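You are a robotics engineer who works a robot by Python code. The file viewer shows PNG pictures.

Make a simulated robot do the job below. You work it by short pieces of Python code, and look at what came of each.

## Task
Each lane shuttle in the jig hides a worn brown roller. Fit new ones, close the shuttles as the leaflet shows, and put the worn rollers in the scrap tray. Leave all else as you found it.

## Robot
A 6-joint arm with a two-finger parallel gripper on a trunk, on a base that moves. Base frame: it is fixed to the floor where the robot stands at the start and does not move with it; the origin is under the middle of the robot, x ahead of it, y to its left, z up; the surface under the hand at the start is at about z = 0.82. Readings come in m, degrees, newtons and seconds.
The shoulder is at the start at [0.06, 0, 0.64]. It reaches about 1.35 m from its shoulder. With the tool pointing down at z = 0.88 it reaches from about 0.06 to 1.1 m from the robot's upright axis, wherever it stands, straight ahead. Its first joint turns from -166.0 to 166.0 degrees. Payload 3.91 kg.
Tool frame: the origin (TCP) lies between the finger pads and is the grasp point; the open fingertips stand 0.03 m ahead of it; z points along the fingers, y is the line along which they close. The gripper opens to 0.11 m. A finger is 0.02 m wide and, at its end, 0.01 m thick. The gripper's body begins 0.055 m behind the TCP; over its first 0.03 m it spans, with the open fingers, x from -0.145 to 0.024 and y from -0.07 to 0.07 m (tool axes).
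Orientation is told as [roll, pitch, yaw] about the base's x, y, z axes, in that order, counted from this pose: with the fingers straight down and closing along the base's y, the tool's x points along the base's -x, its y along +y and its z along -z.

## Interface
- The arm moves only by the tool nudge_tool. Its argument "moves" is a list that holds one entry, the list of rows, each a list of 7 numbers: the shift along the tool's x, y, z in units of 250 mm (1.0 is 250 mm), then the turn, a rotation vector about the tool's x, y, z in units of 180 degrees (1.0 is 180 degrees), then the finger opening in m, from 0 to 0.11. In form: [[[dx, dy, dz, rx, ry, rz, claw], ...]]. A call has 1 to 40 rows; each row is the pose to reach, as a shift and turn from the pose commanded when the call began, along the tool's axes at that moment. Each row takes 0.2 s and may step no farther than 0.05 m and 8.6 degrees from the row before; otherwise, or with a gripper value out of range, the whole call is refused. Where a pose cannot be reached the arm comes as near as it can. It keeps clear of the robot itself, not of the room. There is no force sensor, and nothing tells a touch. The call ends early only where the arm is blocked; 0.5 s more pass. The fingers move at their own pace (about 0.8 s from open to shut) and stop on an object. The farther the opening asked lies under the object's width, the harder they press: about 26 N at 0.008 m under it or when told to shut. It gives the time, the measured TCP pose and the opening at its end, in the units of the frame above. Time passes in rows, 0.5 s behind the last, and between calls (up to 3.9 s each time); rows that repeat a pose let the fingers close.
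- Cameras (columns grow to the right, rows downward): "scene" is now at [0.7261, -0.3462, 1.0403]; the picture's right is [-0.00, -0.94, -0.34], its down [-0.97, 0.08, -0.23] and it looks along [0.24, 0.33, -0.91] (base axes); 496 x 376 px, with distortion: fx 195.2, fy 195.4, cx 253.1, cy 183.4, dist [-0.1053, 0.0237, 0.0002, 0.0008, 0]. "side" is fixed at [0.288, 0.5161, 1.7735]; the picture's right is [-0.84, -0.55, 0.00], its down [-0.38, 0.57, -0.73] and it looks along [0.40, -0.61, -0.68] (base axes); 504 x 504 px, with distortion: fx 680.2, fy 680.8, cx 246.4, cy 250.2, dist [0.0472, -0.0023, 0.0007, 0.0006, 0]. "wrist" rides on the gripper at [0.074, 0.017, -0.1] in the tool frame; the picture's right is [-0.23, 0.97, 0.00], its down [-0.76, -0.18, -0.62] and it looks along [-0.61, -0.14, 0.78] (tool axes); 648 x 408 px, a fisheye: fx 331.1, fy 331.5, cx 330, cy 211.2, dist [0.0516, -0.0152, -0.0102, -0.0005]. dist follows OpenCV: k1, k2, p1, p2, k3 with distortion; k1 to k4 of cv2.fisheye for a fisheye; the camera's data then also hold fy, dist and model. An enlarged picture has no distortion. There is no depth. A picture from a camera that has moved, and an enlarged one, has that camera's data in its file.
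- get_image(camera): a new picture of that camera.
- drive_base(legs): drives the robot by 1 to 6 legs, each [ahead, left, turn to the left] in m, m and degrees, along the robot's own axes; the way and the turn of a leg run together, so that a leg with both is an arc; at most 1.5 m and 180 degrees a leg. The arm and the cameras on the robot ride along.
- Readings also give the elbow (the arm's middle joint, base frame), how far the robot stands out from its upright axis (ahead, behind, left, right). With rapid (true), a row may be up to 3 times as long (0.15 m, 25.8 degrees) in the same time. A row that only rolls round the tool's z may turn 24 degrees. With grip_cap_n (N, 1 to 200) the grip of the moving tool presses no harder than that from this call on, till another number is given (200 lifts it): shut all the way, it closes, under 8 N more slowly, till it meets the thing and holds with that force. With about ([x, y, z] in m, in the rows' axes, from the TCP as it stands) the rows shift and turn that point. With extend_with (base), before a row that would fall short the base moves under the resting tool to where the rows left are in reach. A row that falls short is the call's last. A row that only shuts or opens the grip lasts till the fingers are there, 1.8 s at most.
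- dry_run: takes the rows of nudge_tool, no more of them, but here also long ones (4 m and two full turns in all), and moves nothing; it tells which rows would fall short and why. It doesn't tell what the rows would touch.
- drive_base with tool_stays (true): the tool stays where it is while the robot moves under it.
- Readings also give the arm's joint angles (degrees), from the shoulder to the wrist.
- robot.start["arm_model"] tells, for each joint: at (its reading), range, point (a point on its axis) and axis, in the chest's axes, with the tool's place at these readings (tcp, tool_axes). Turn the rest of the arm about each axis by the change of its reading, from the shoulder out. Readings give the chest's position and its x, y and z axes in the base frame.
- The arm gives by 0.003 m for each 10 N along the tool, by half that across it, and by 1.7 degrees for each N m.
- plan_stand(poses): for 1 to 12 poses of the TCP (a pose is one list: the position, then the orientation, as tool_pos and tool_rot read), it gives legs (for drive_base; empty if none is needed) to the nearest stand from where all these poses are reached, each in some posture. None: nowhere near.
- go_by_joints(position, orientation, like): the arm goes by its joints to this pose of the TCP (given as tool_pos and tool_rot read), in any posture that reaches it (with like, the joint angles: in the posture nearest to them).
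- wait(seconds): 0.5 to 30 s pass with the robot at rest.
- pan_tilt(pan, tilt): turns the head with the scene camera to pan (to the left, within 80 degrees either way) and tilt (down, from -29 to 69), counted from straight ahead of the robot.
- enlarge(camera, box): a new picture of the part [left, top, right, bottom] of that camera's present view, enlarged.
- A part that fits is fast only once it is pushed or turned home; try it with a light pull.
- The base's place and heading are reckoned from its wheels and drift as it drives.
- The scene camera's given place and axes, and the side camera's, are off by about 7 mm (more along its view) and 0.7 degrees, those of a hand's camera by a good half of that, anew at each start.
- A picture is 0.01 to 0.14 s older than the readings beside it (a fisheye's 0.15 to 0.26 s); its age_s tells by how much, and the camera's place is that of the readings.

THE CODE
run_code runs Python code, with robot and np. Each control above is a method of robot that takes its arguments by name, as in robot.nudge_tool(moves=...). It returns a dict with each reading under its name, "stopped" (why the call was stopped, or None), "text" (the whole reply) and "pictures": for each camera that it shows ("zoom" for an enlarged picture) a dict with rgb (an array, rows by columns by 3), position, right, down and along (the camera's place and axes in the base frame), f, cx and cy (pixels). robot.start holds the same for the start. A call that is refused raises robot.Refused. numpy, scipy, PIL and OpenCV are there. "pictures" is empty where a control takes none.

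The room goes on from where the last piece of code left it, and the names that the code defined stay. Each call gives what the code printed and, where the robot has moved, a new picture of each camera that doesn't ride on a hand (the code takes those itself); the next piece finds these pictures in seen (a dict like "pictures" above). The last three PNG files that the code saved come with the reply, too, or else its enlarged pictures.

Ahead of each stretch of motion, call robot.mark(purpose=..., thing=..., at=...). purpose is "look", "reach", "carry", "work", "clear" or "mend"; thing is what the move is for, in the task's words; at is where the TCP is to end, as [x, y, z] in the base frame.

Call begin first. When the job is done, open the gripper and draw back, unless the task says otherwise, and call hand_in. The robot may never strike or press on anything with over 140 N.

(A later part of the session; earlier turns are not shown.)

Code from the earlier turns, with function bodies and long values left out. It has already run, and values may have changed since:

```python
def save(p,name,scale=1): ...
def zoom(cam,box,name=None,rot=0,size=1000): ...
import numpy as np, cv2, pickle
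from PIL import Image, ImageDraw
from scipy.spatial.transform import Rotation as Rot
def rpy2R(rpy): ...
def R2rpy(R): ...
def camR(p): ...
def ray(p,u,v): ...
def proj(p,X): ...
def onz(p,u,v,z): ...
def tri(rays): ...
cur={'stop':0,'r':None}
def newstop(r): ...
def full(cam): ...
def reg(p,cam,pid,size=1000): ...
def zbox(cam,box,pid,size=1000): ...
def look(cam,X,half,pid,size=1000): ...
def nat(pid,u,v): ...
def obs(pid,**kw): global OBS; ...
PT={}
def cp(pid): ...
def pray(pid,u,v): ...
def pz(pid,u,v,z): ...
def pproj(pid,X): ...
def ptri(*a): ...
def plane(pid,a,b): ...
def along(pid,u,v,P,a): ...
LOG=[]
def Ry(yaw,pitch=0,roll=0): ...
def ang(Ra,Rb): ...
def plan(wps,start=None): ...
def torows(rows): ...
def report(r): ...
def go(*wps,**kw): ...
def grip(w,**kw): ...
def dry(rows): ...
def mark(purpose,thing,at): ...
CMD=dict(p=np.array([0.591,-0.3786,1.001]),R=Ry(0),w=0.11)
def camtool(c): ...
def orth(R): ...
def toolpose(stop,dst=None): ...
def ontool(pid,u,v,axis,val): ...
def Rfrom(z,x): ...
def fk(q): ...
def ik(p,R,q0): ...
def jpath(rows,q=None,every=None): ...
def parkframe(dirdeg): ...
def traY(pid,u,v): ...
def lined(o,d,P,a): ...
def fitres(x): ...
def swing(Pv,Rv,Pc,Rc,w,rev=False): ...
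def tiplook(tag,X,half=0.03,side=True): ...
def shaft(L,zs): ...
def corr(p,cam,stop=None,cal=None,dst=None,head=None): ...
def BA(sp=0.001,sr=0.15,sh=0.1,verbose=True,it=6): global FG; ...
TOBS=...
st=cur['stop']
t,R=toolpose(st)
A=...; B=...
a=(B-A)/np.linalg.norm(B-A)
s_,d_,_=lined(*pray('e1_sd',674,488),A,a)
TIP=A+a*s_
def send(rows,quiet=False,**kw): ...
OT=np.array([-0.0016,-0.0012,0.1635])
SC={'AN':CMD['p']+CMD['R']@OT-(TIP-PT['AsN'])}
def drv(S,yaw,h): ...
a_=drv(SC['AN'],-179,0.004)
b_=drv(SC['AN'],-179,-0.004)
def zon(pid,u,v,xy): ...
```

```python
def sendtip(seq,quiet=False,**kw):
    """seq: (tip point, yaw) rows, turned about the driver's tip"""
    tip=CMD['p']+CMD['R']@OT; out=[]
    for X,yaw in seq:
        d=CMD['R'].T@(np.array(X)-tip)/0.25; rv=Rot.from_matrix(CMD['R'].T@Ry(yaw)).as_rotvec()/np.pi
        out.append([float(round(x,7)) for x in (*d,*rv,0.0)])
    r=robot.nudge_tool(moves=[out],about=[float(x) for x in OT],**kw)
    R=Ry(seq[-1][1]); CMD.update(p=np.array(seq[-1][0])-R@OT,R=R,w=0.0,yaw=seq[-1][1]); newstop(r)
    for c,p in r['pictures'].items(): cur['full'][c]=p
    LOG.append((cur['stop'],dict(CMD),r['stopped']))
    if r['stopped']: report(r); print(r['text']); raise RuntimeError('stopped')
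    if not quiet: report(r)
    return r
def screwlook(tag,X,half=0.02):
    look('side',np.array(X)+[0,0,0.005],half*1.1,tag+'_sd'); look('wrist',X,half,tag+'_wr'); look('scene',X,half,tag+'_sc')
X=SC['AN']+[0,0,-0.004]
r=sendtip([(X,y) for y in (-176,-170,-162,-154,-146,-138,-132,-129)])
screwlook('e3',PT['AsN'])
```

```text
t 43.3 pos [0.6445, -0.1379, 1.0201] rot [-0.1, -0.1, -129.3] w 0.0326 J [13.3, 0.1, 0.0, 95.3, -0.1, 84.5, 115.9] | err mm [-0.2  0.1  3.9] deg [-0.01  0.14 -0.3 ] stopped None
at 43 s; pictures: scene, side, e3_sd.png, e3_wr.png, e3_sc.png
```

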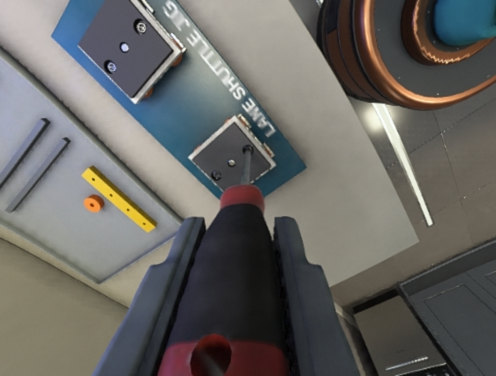

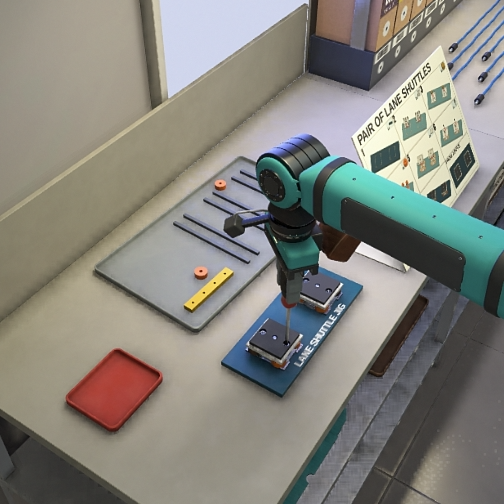

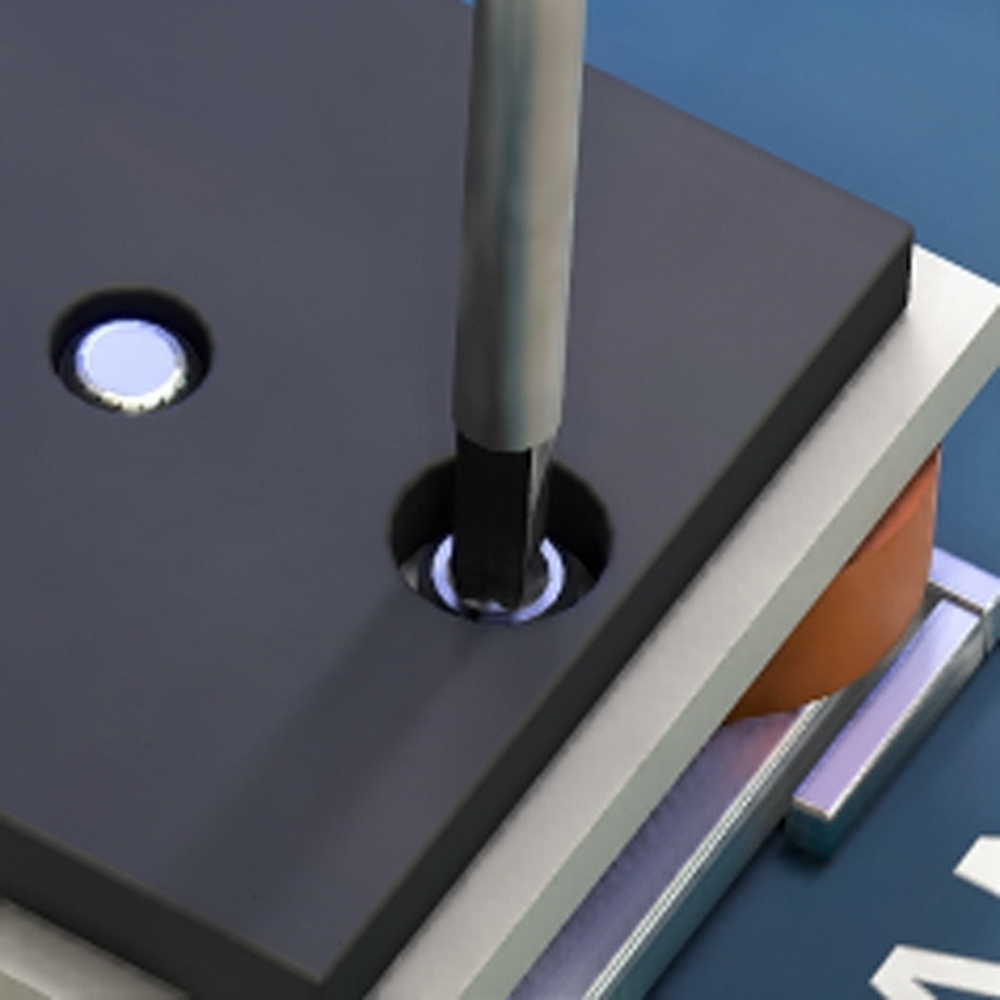

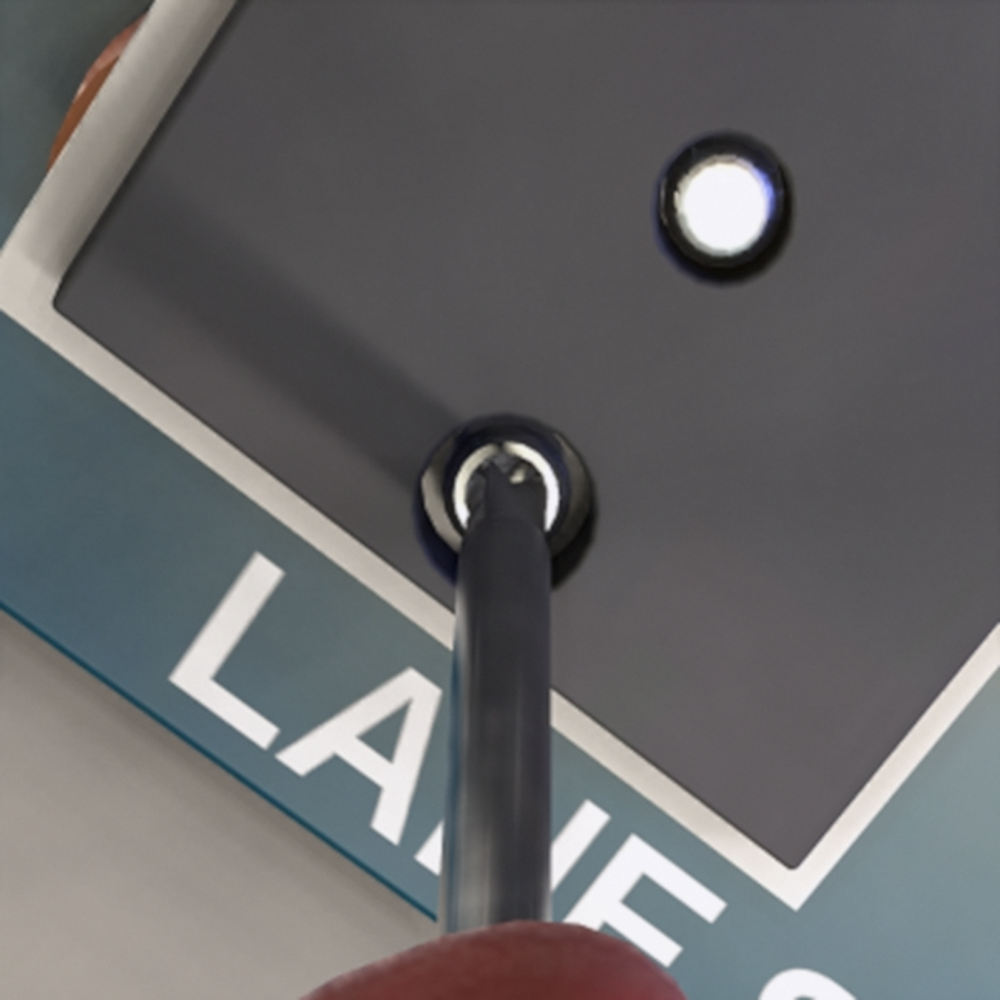

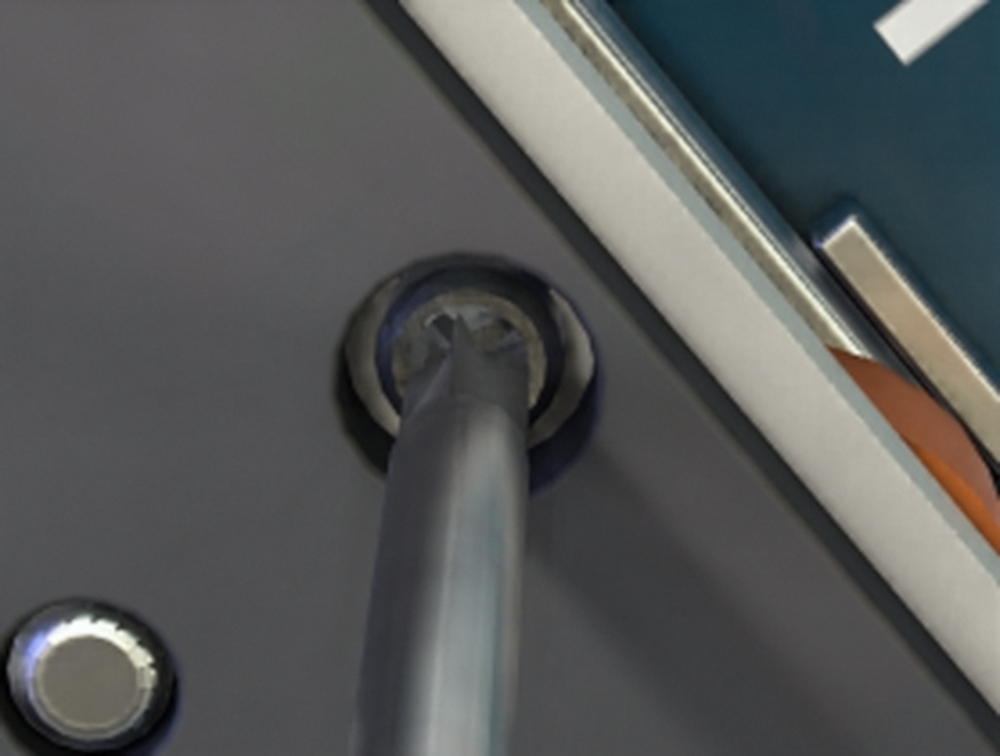

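```python
r=sendtip([(X,y) for y in (-125,-118,-110,-102,-94,-86,-78,-70,-62,-54,-48,-44)])
screwlook('e4',PT['AsN'])
```

```text
t 46.4 pos [0.6407, -0.1364, 1.0182] rot [0.1, 0.2, -44.2] w 0.0326 J [13.3, -0.2, 0.0, 95.8, 0.2, 84.3, 30.8] | err mm [-1.8  0.1  2. ] deg [ 0.21  0.07 -0.2 ] stopped None
at 46 s; pictures: scene, side, e4_sd.png, e4_wr.png, e4_sc.png
```

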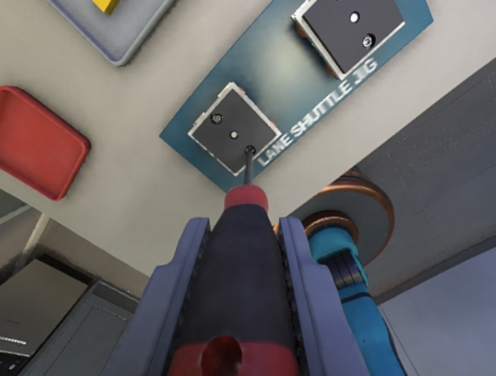

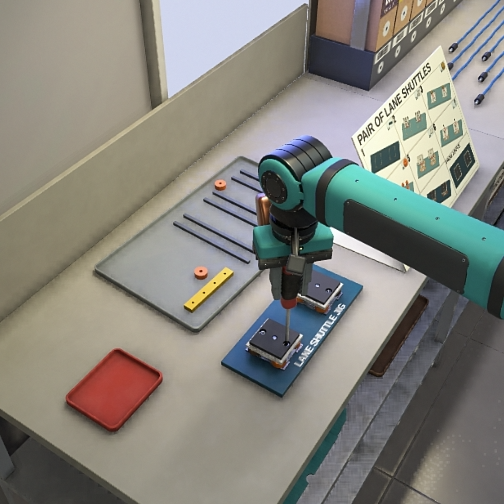

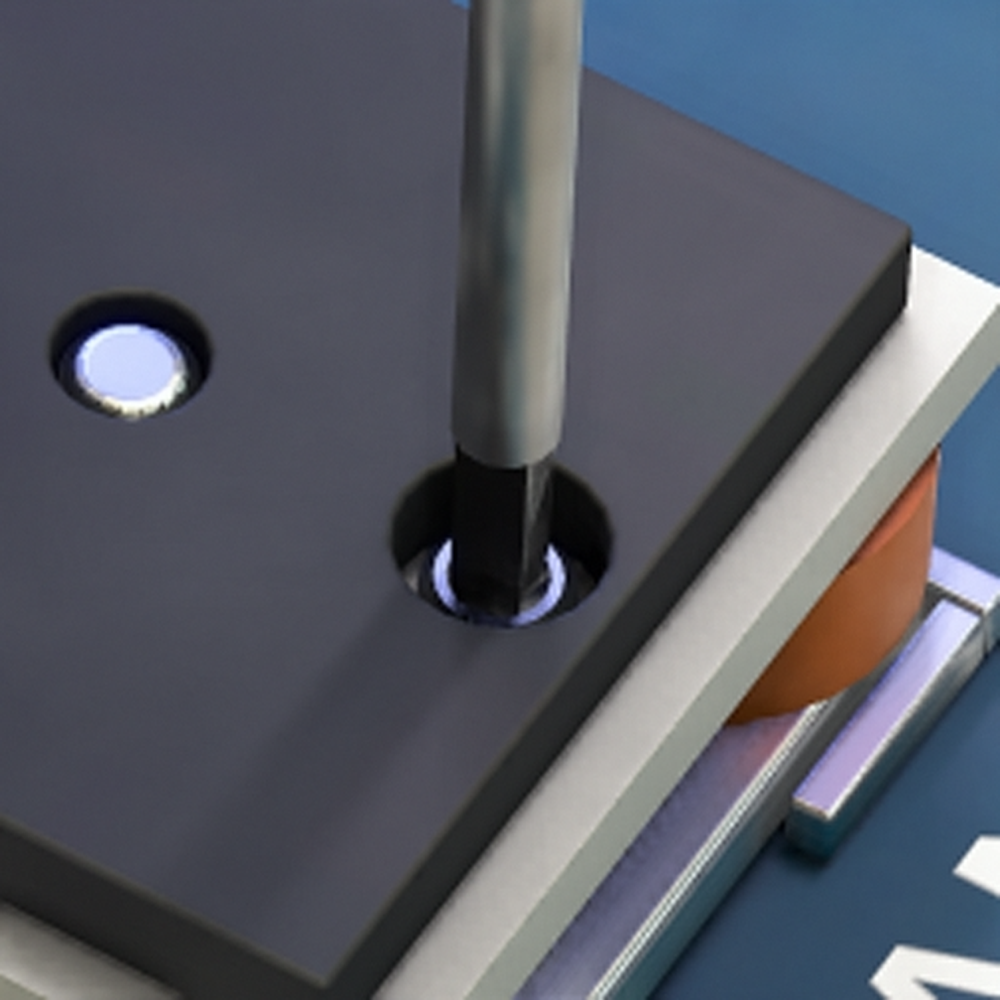

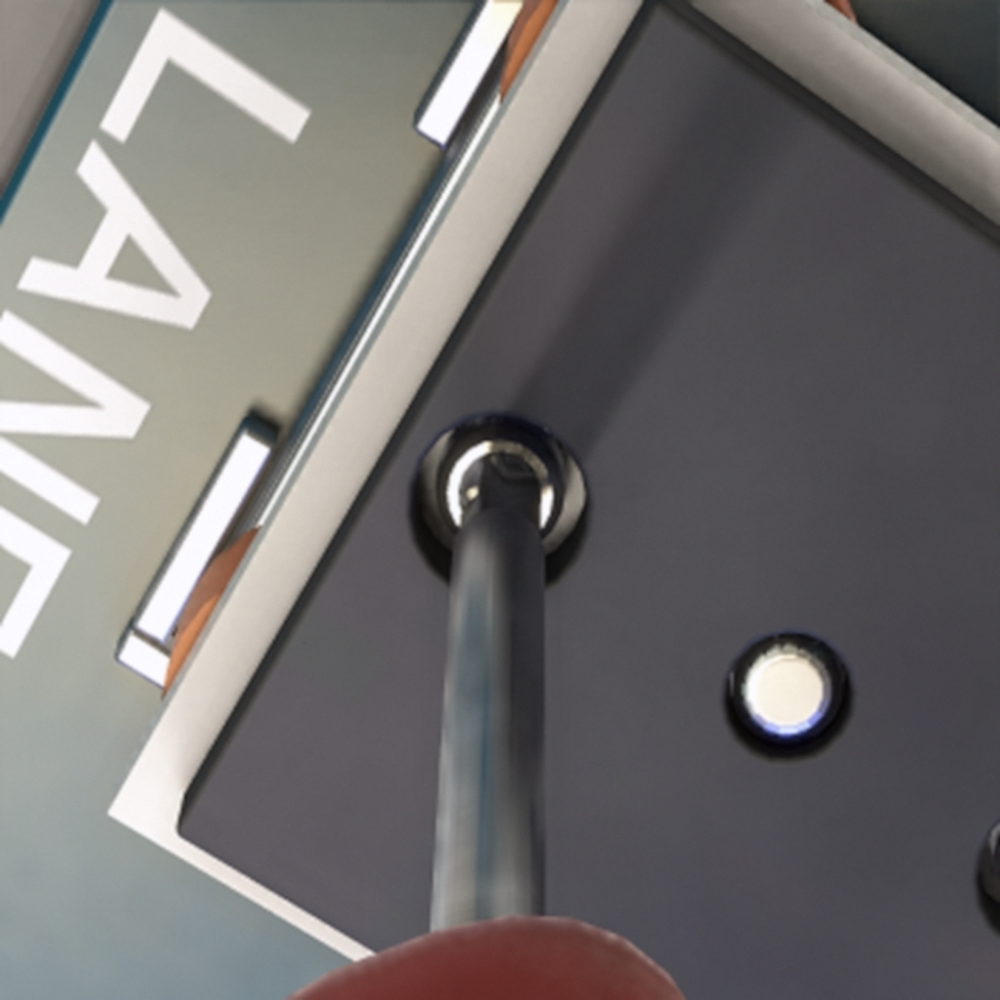

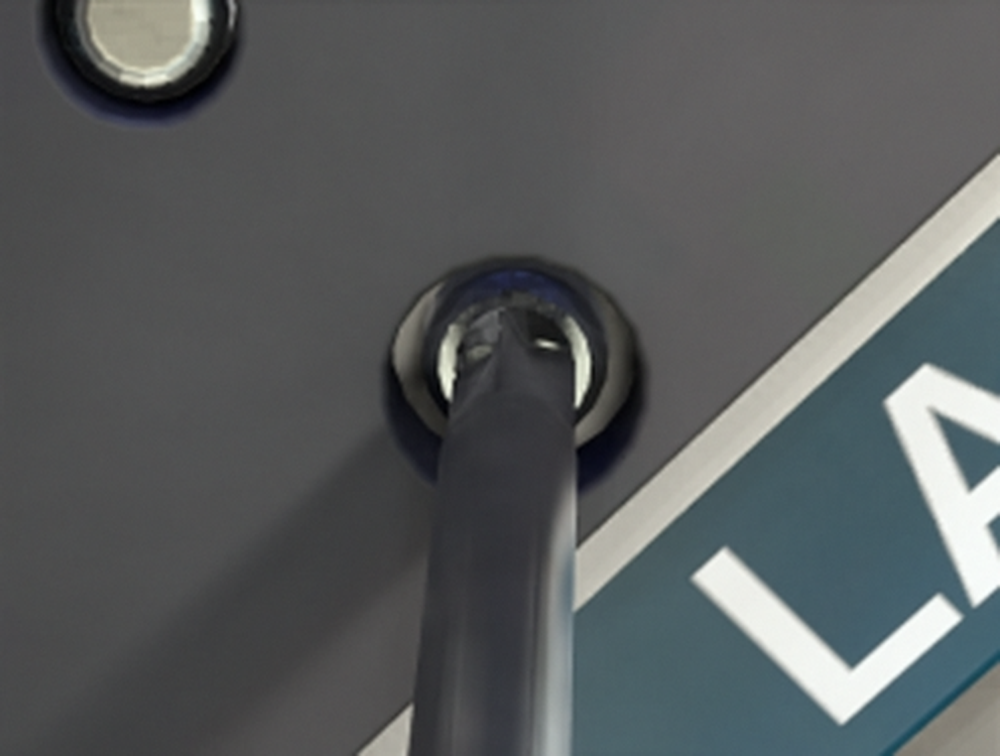

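```python
def ramp(y0,y1,step):
    n=int(np.ceil(abs(y1-y0)/step))+2
    w=np.ones(n); w[0]=w[-1]=0.35; w[1]=w[-2]=0.75
    while abs(y1-y0)/w.sum()>step: w=np.insert(w,2,1.)
    return list(y0+(y1-y0)*np.cumsum(w)/w.sum())
r=sendtip([(X,y) for y in ramp(-44,155,16)])
screwlook('e5',PT['AsN'])
```

```text
t 49.9 pos [0.6432, -0.1384, 1.018] rot [0.4, -0.1, 154.9] w 0.0326 J [13.3, 0.1, 0.0, 95.4, -0.3, 84.5, -168.3] | err mm [-0.5  1.8  1.8] deg [-0.32  0.26 -0.1 ] stopped None
at 50 s; pictures: scene, side, e5_sd.png, e5_wr.png, e5_sc.png
```

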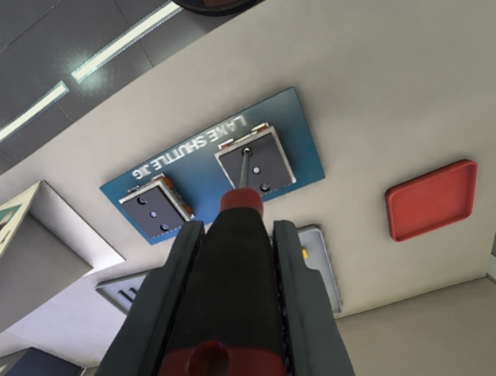

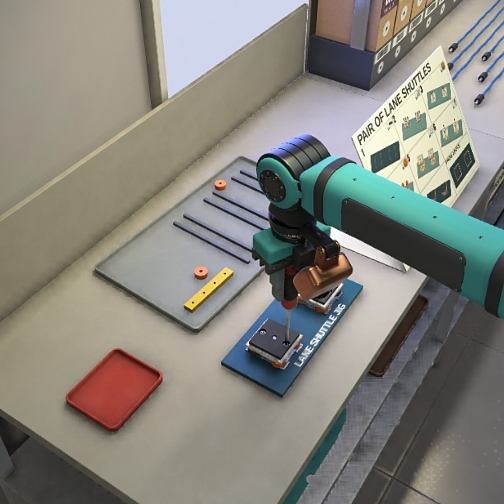

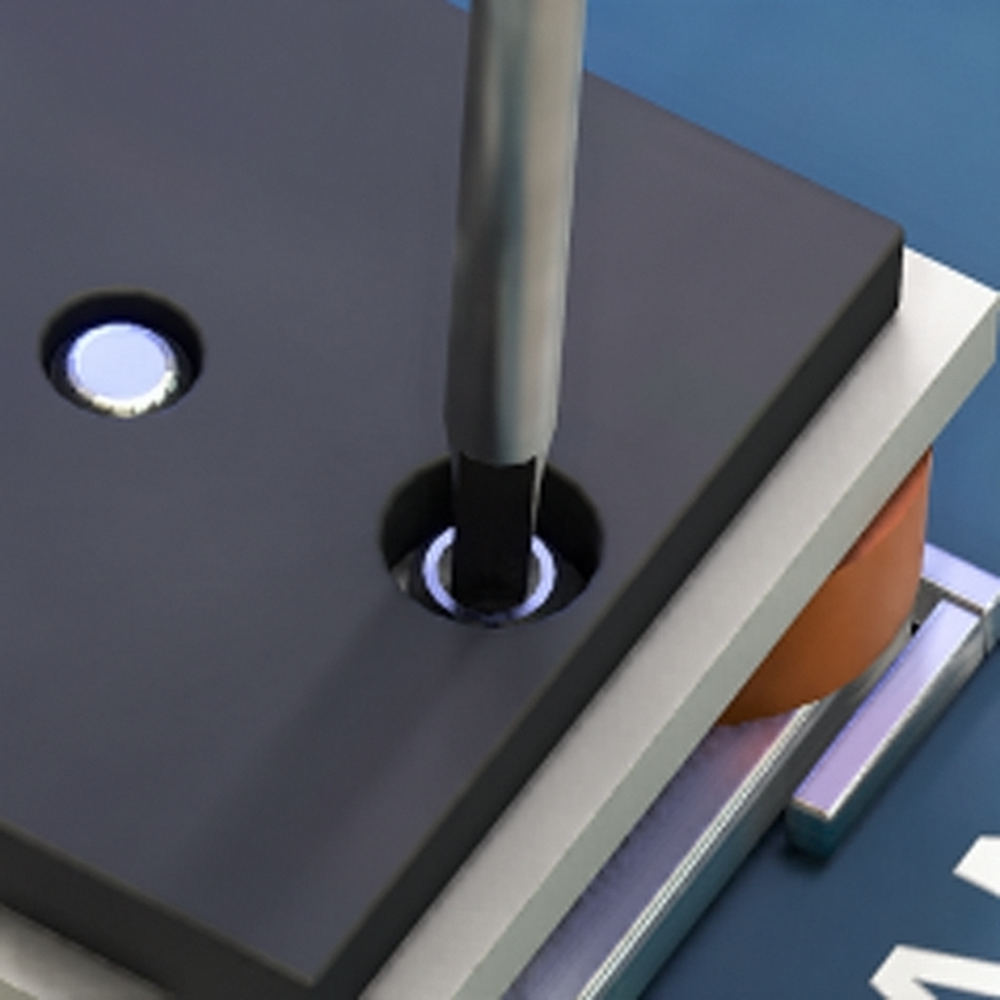

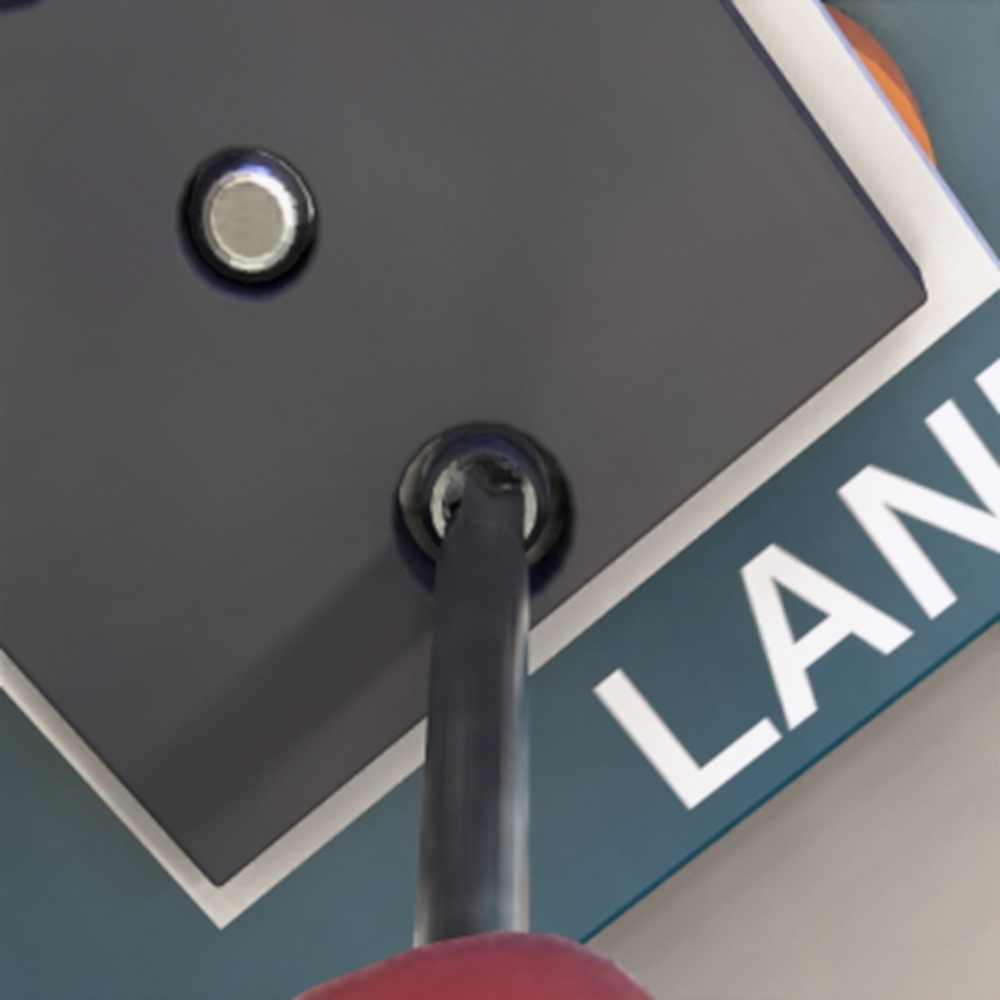

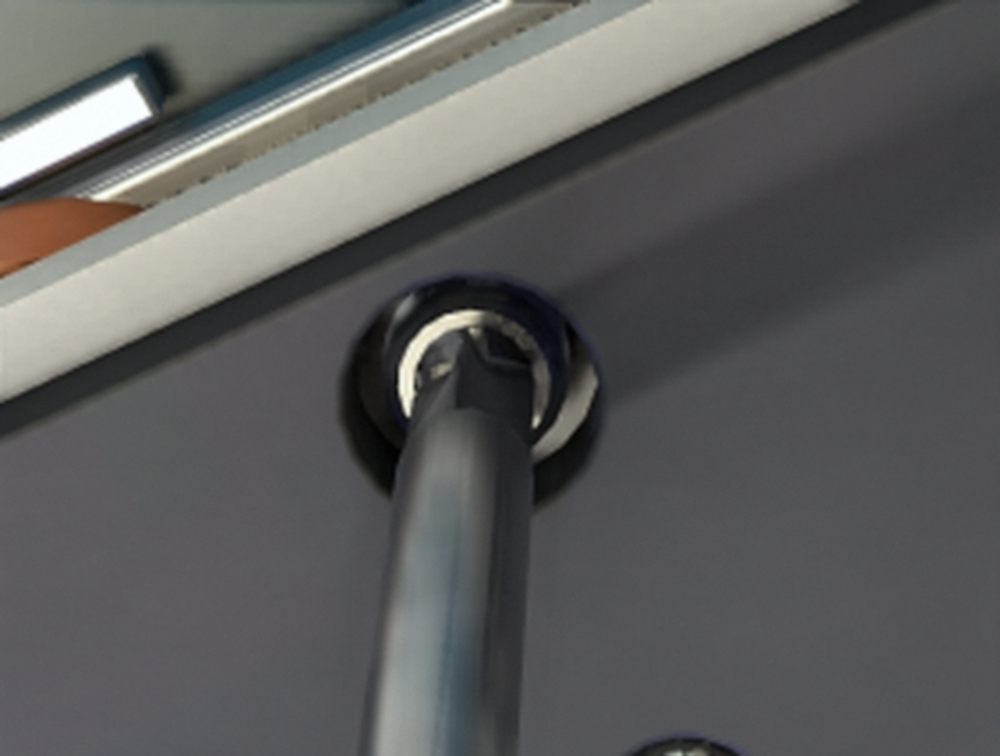

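```python
r=sendtip([(SC['AN']+[0,0,h],155) for h in(-0.001,0.003,0.005)])
screwlook('e6',PT['AsN'])
```

```text
t 51.0 pos [0.6424, -0.1395, 1.0267] rot [0.1, -0.2, 155.0] w 0.0326 J [13.4, 0.1, 0.0, 94.6, -0.1, 85.3, -168.4] | err mm [-1.3  0.7  1.5] deg [-0.01  0.22  0.  ] stopped None
at 51 s; pictures: scene, side, e6_sd.png, e6_wr.png, e6_sc.png
```

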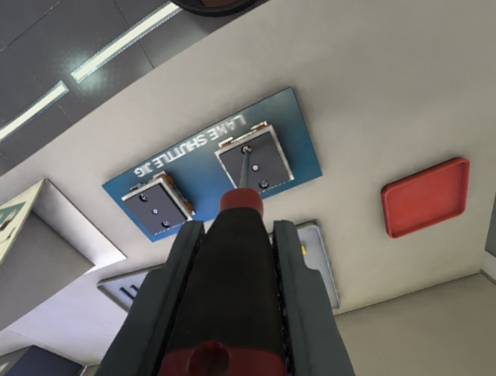

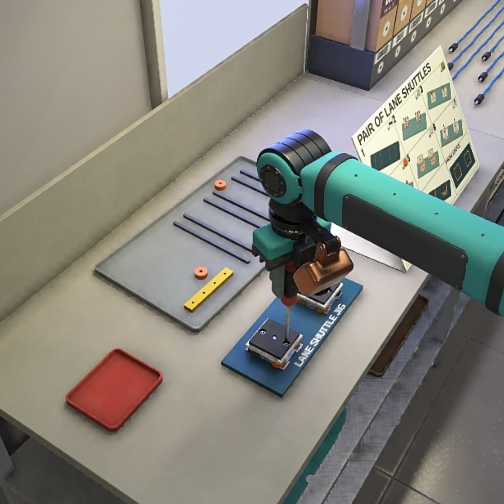

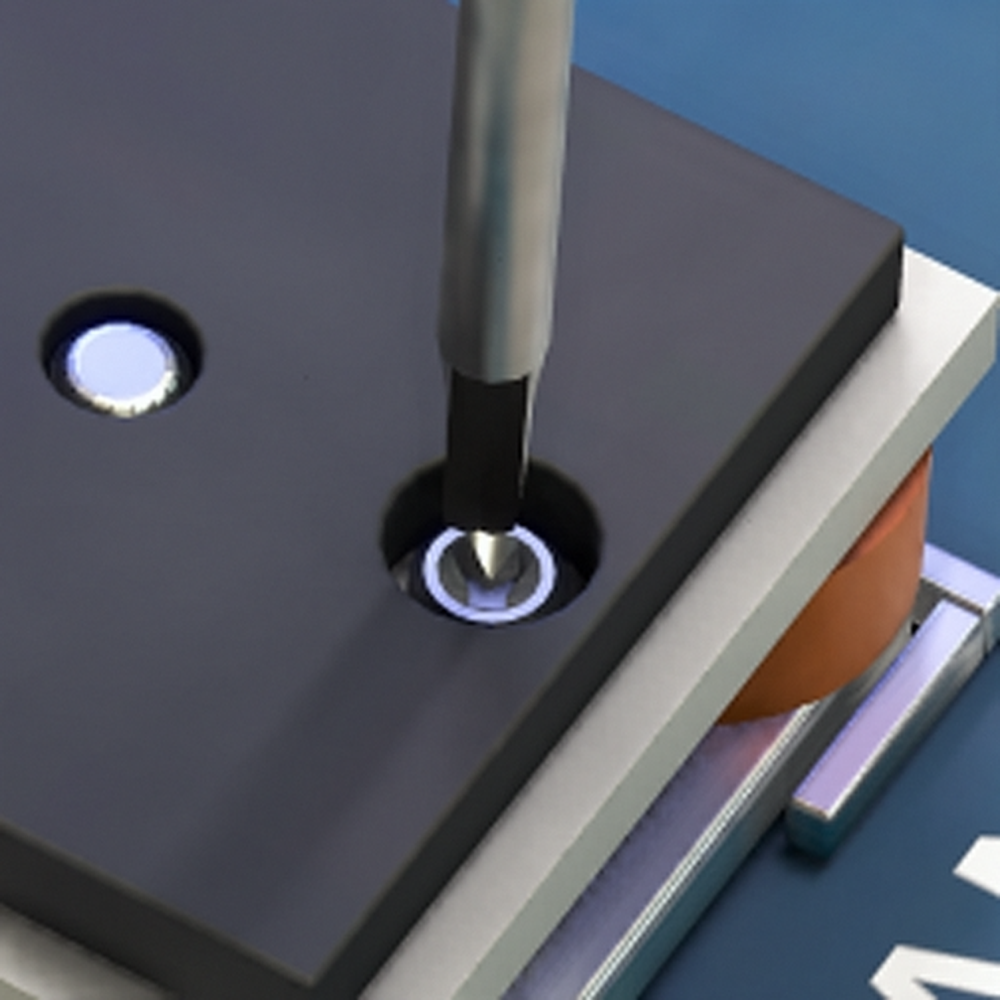

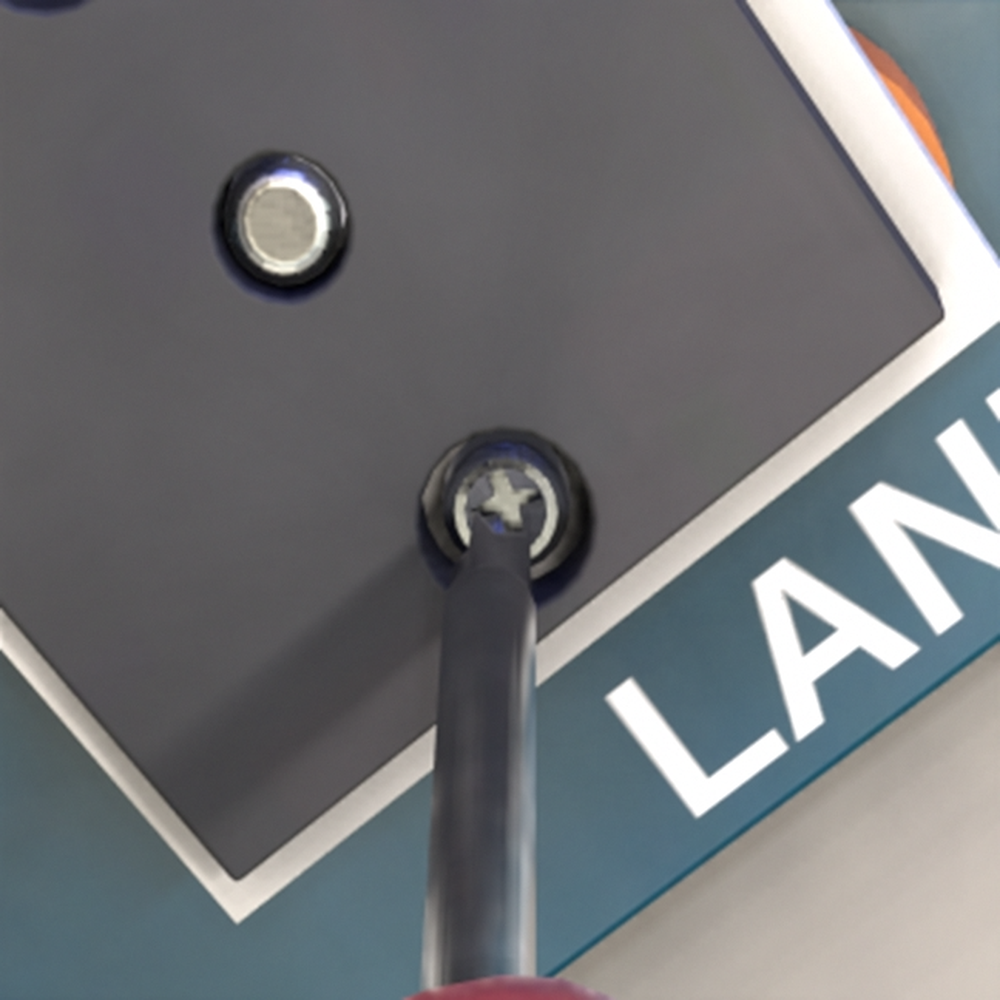

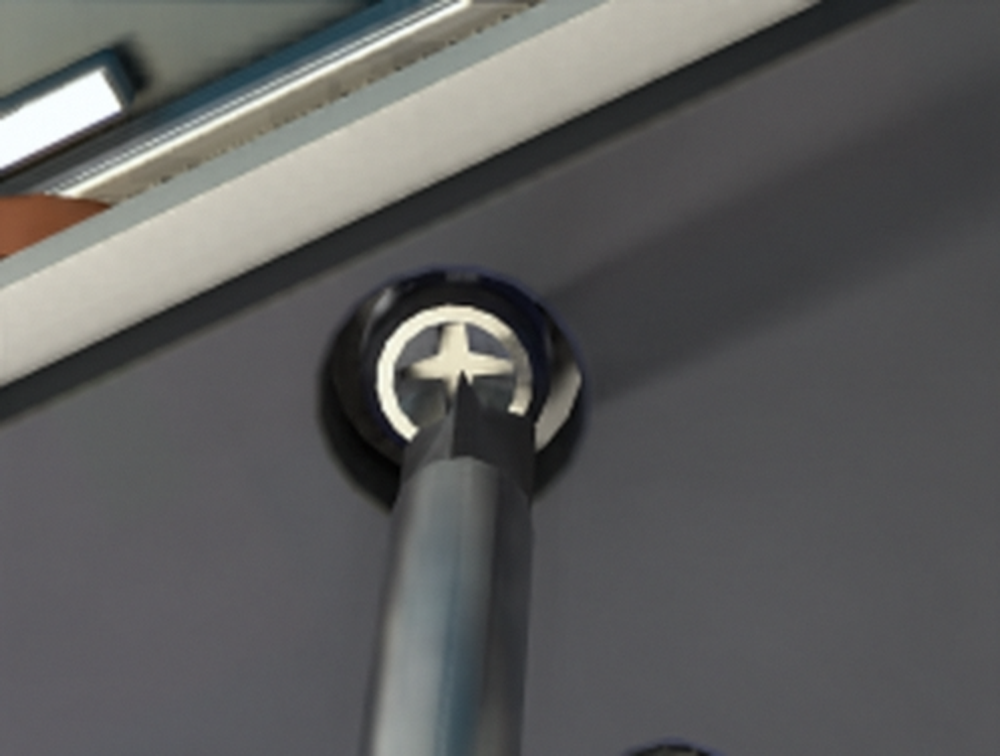

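```python
def cycle(S,rise,y0,y1,press=0.004,lift=0.005,step=20,quiet=True,back=True):
    """from the lifted tip: roll back to y0, press in, turn to y1, lift"""
    tip=CMD['p']+CMD['R']@OT; seq=[]
    if abs(CMD['yaw']-y0)>1: seq+=[(tip,y) for y in ramp(CMD['yaw'],y0,23.5)]
    lo=S+[0,0,rise-press]
    seq+=[(S+[0,0,rise+0.001],y0),(lo+[0,0,0.001],y0),(lo,y0)]
    seq+=[(lo,y) for y in ramp(y0,y1,step)]
    if back: seq+=[(S+[0,0,rise+0.001],y1),(S+[0,0,rise+lift],y1)]
    return sendtip(seq,quiet=quiet)
def strip(names,out,box=None,size=500):
    ims=[Image.open(n+'.png') for n in names]
    if box: ims=[im.crop(box) for im in ims]
    ims=[im.resize((size,int(size*im.height/im.width)),Image.LANCZOS) for im in ims]
    W=Image.new('RGB',(size*len(ims),max(i.height for i in ims)))
    for i,im in enumerate(ims): W.paste(im,(size*i,0))
    W.save(out+'.png')
def sidez(tag,X): look('side',np.array(X)+[0,0,0.005],0.022,tag)
mark('work','near screw of the left shuttle',CMD['p'])
cycle(SC['AN'],0.0007,-129,151); sidez('k1',PT['AsN'])
cycle(SC['AN'],0.0012,-129,151,quiet=False); sidez('k2',PT['AsN']); look('scene',PT['AsN'],0.02,'k2_sc')
strip(['e6_sd','k1','k2'],'k',(350,330,650,660))
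```

```text
t 66.1 pos [0.6429, -0.1386, 1.0277] rot [0.1, 0.0, 151.0] w 0.0326 J [13.4, 0.0, 0.0, 94.5, -0.1, 85.4, -164.4] | err mm [-0.7  1.7  1.3] deg [-0.09  0.05  0.  ] stopped None
at 66 s; pictures: scene, side, k2.png, k2_sc.png, k.png
```

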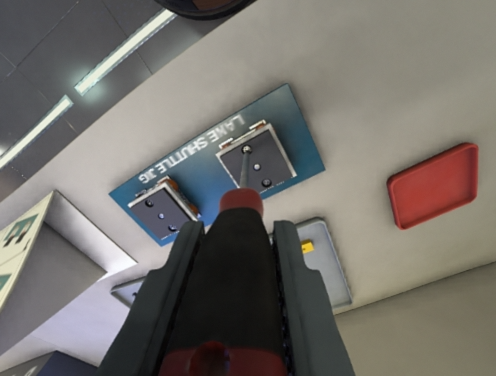

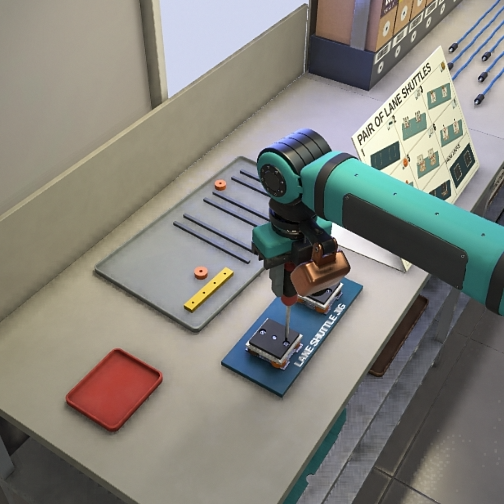

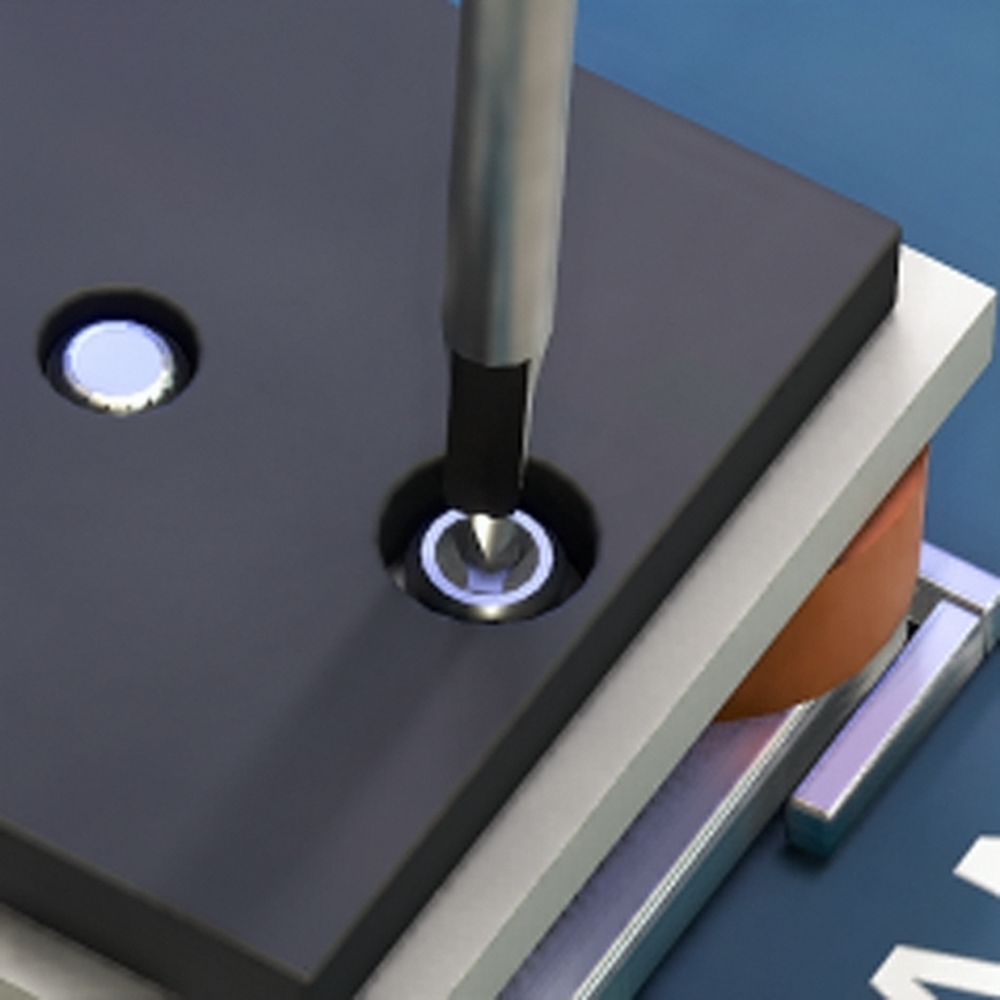

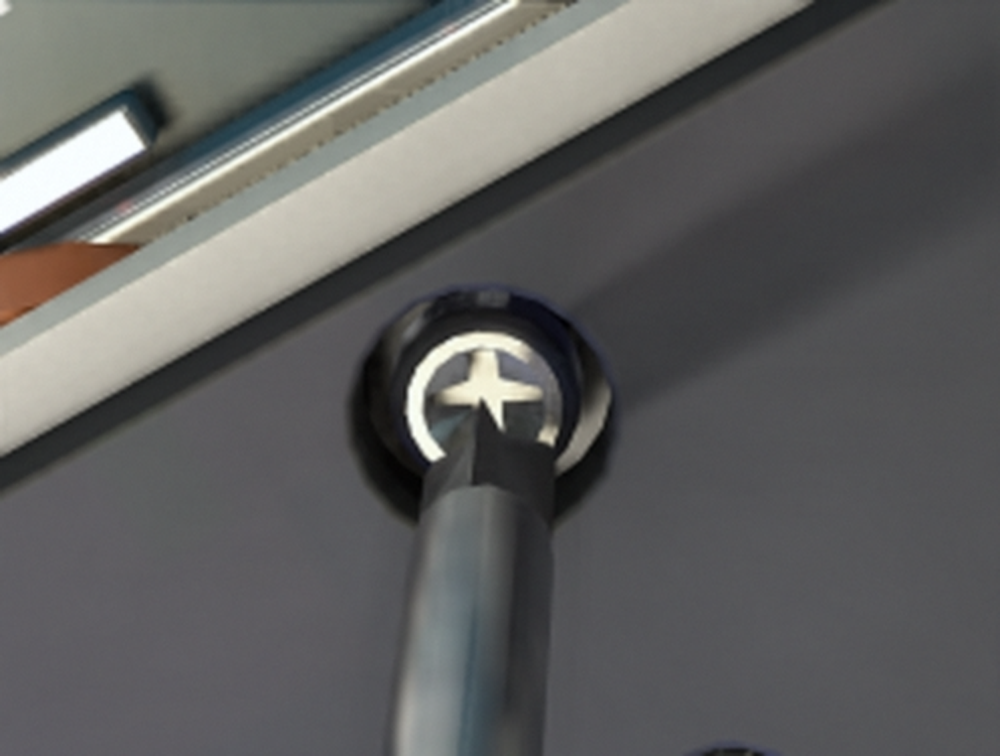

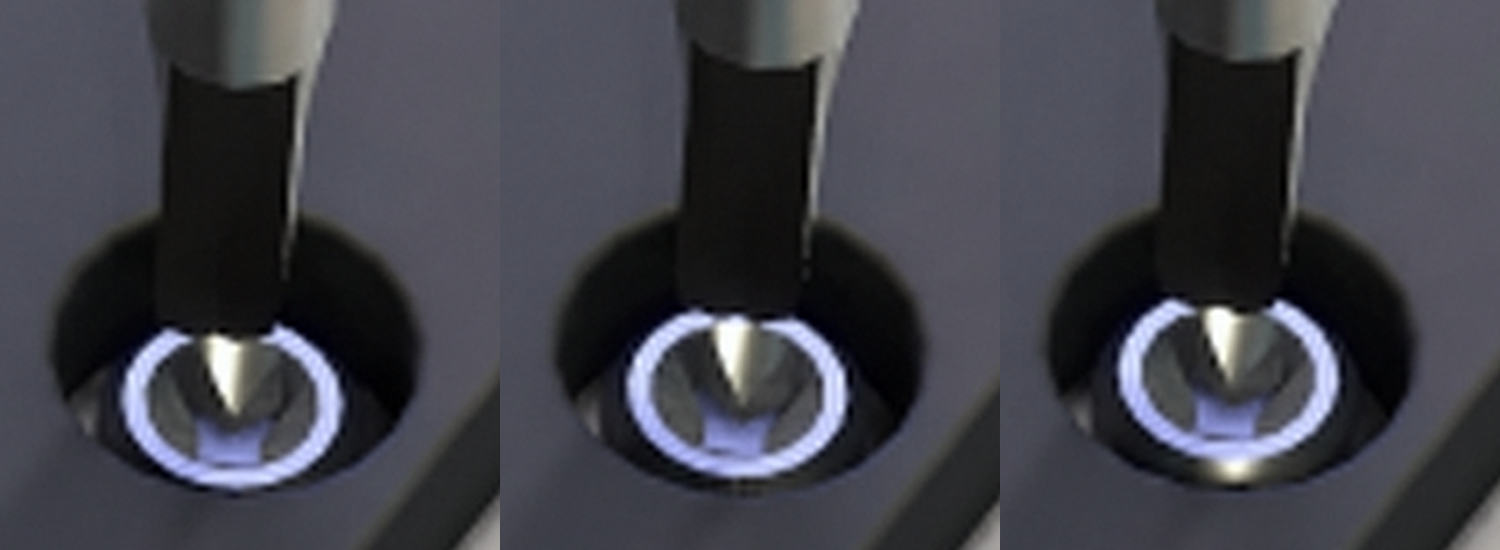

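```python
def gray(n): return cv2.GaussianBlur(np.asarray(Image.open(n+'.png').convert('RGB')).astype(np.float32)[:,:,2],(0,0),1.5)
_g=gray('k2'); T_RING=_g[557-22:557+58,487-75:487+75].copy(); T_PIN=_g[352-70:352+70,119-90:119+90].copy()
def match(g,T,c,off,rx,ry0,ry1):
    x0=int(max(0,c[0]-off[0]-rx)); y0=int(max(0,c[1]-off[1]-ry0)); sub=g[y0:int(c[1]-off[1]+ry1+T.shape[0]),x0:int(c[0]-off[0]+rx+T.shape[1])]
    m=cv2.matchTemplate(sub,T,cv2.TM_CCOEFF_NORMED); _,v,_,l=cv2.minMaxLoc(m); return np.array([x0+l[0]+off[0],y0+l[1]+off[1]],float),v
def rise_of(tag,Xs,Xpin):
    g=gray(tag); c,v=match(g,T_RING,pproj(tag,Xs),(75,22),35,230,25); pc,v2=match(g,T_PIN,pproj(tag,Xpin+[0,0,0.0008]),(90,70),30,30,30)
    up=pproj(tag,Xs+[0,0,0.001])-pproj(tag,Xs); d=(c-pproj(tag,Xs))-(pc-pproj(tag,Xpin+[0,0,0.0008]))
    return (d@up)/(up@up),v,v2,c,pc
for n in ['e6_sd','k1','k2']: print(n,rise_of(n,PT['AsN'],PT['Apin']))
```

```text
e6_sd (np.float64(-0.2315094502140985), 0.9424251317977905, 0.9988394379615784, array([489., 573.]), array([122., 354.]))
k1 (np.float64(0.4598704133686313), 0.9585975408554077, 0.9988992214202881, array([492., 566.]), array([125., 355.]))
k2 (np.float64(0.9837680873603492), 1.0, 1.0, array([487., 557.]), array([119., 352.]))
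at 66 s; pictures: none, as the robot has not moved
```

```python
RISE={'AN':1.63}
def unscrew(key,Xs,Xpin,n,off=0.65,y0=-129,y1=151):
    names=[]
    for i in range(n):
        cycle(SC[key],(RISE[key]+0.3)/1000,y0,y1); tag=f'q{i}'; sidez(tag,Xs); names.append(tag)
        z,v,v2,c,pc=rise_of(tag,Xs,Xpin); z+=off; d=z-RISE[key]; print(key,'rise',round(z,2),'d',round(d,2),'match',round(v,2),round(v2,2),c,pc)
        if v<0.8 or d<0.25 or d>0.95: break
        RISE[key]=z
    strip(names[-4:],'k',(350,280,650,660),size=350); return names
nm=unscrew('AN',PT['AsN'],PT['Apin'],4)
```

```text
AN rise 2.24 d 0.61 match 0.99 1.0 [493. 552.] [124. 354.]
AN rise 2.85 d 0.6 match 0.98 1.0 [493. 545.] [124. 354.]
AN rise 3.34 d 0.49 match 0.97 1.0 [489. 540.] [125. 355.]
AN rise 3.02 d -0.32 match 0.97 1.0 [494. 544.] [125. 355.]
at 96 s; pictures: scene, side, q2.png, q3.png, k.png
```

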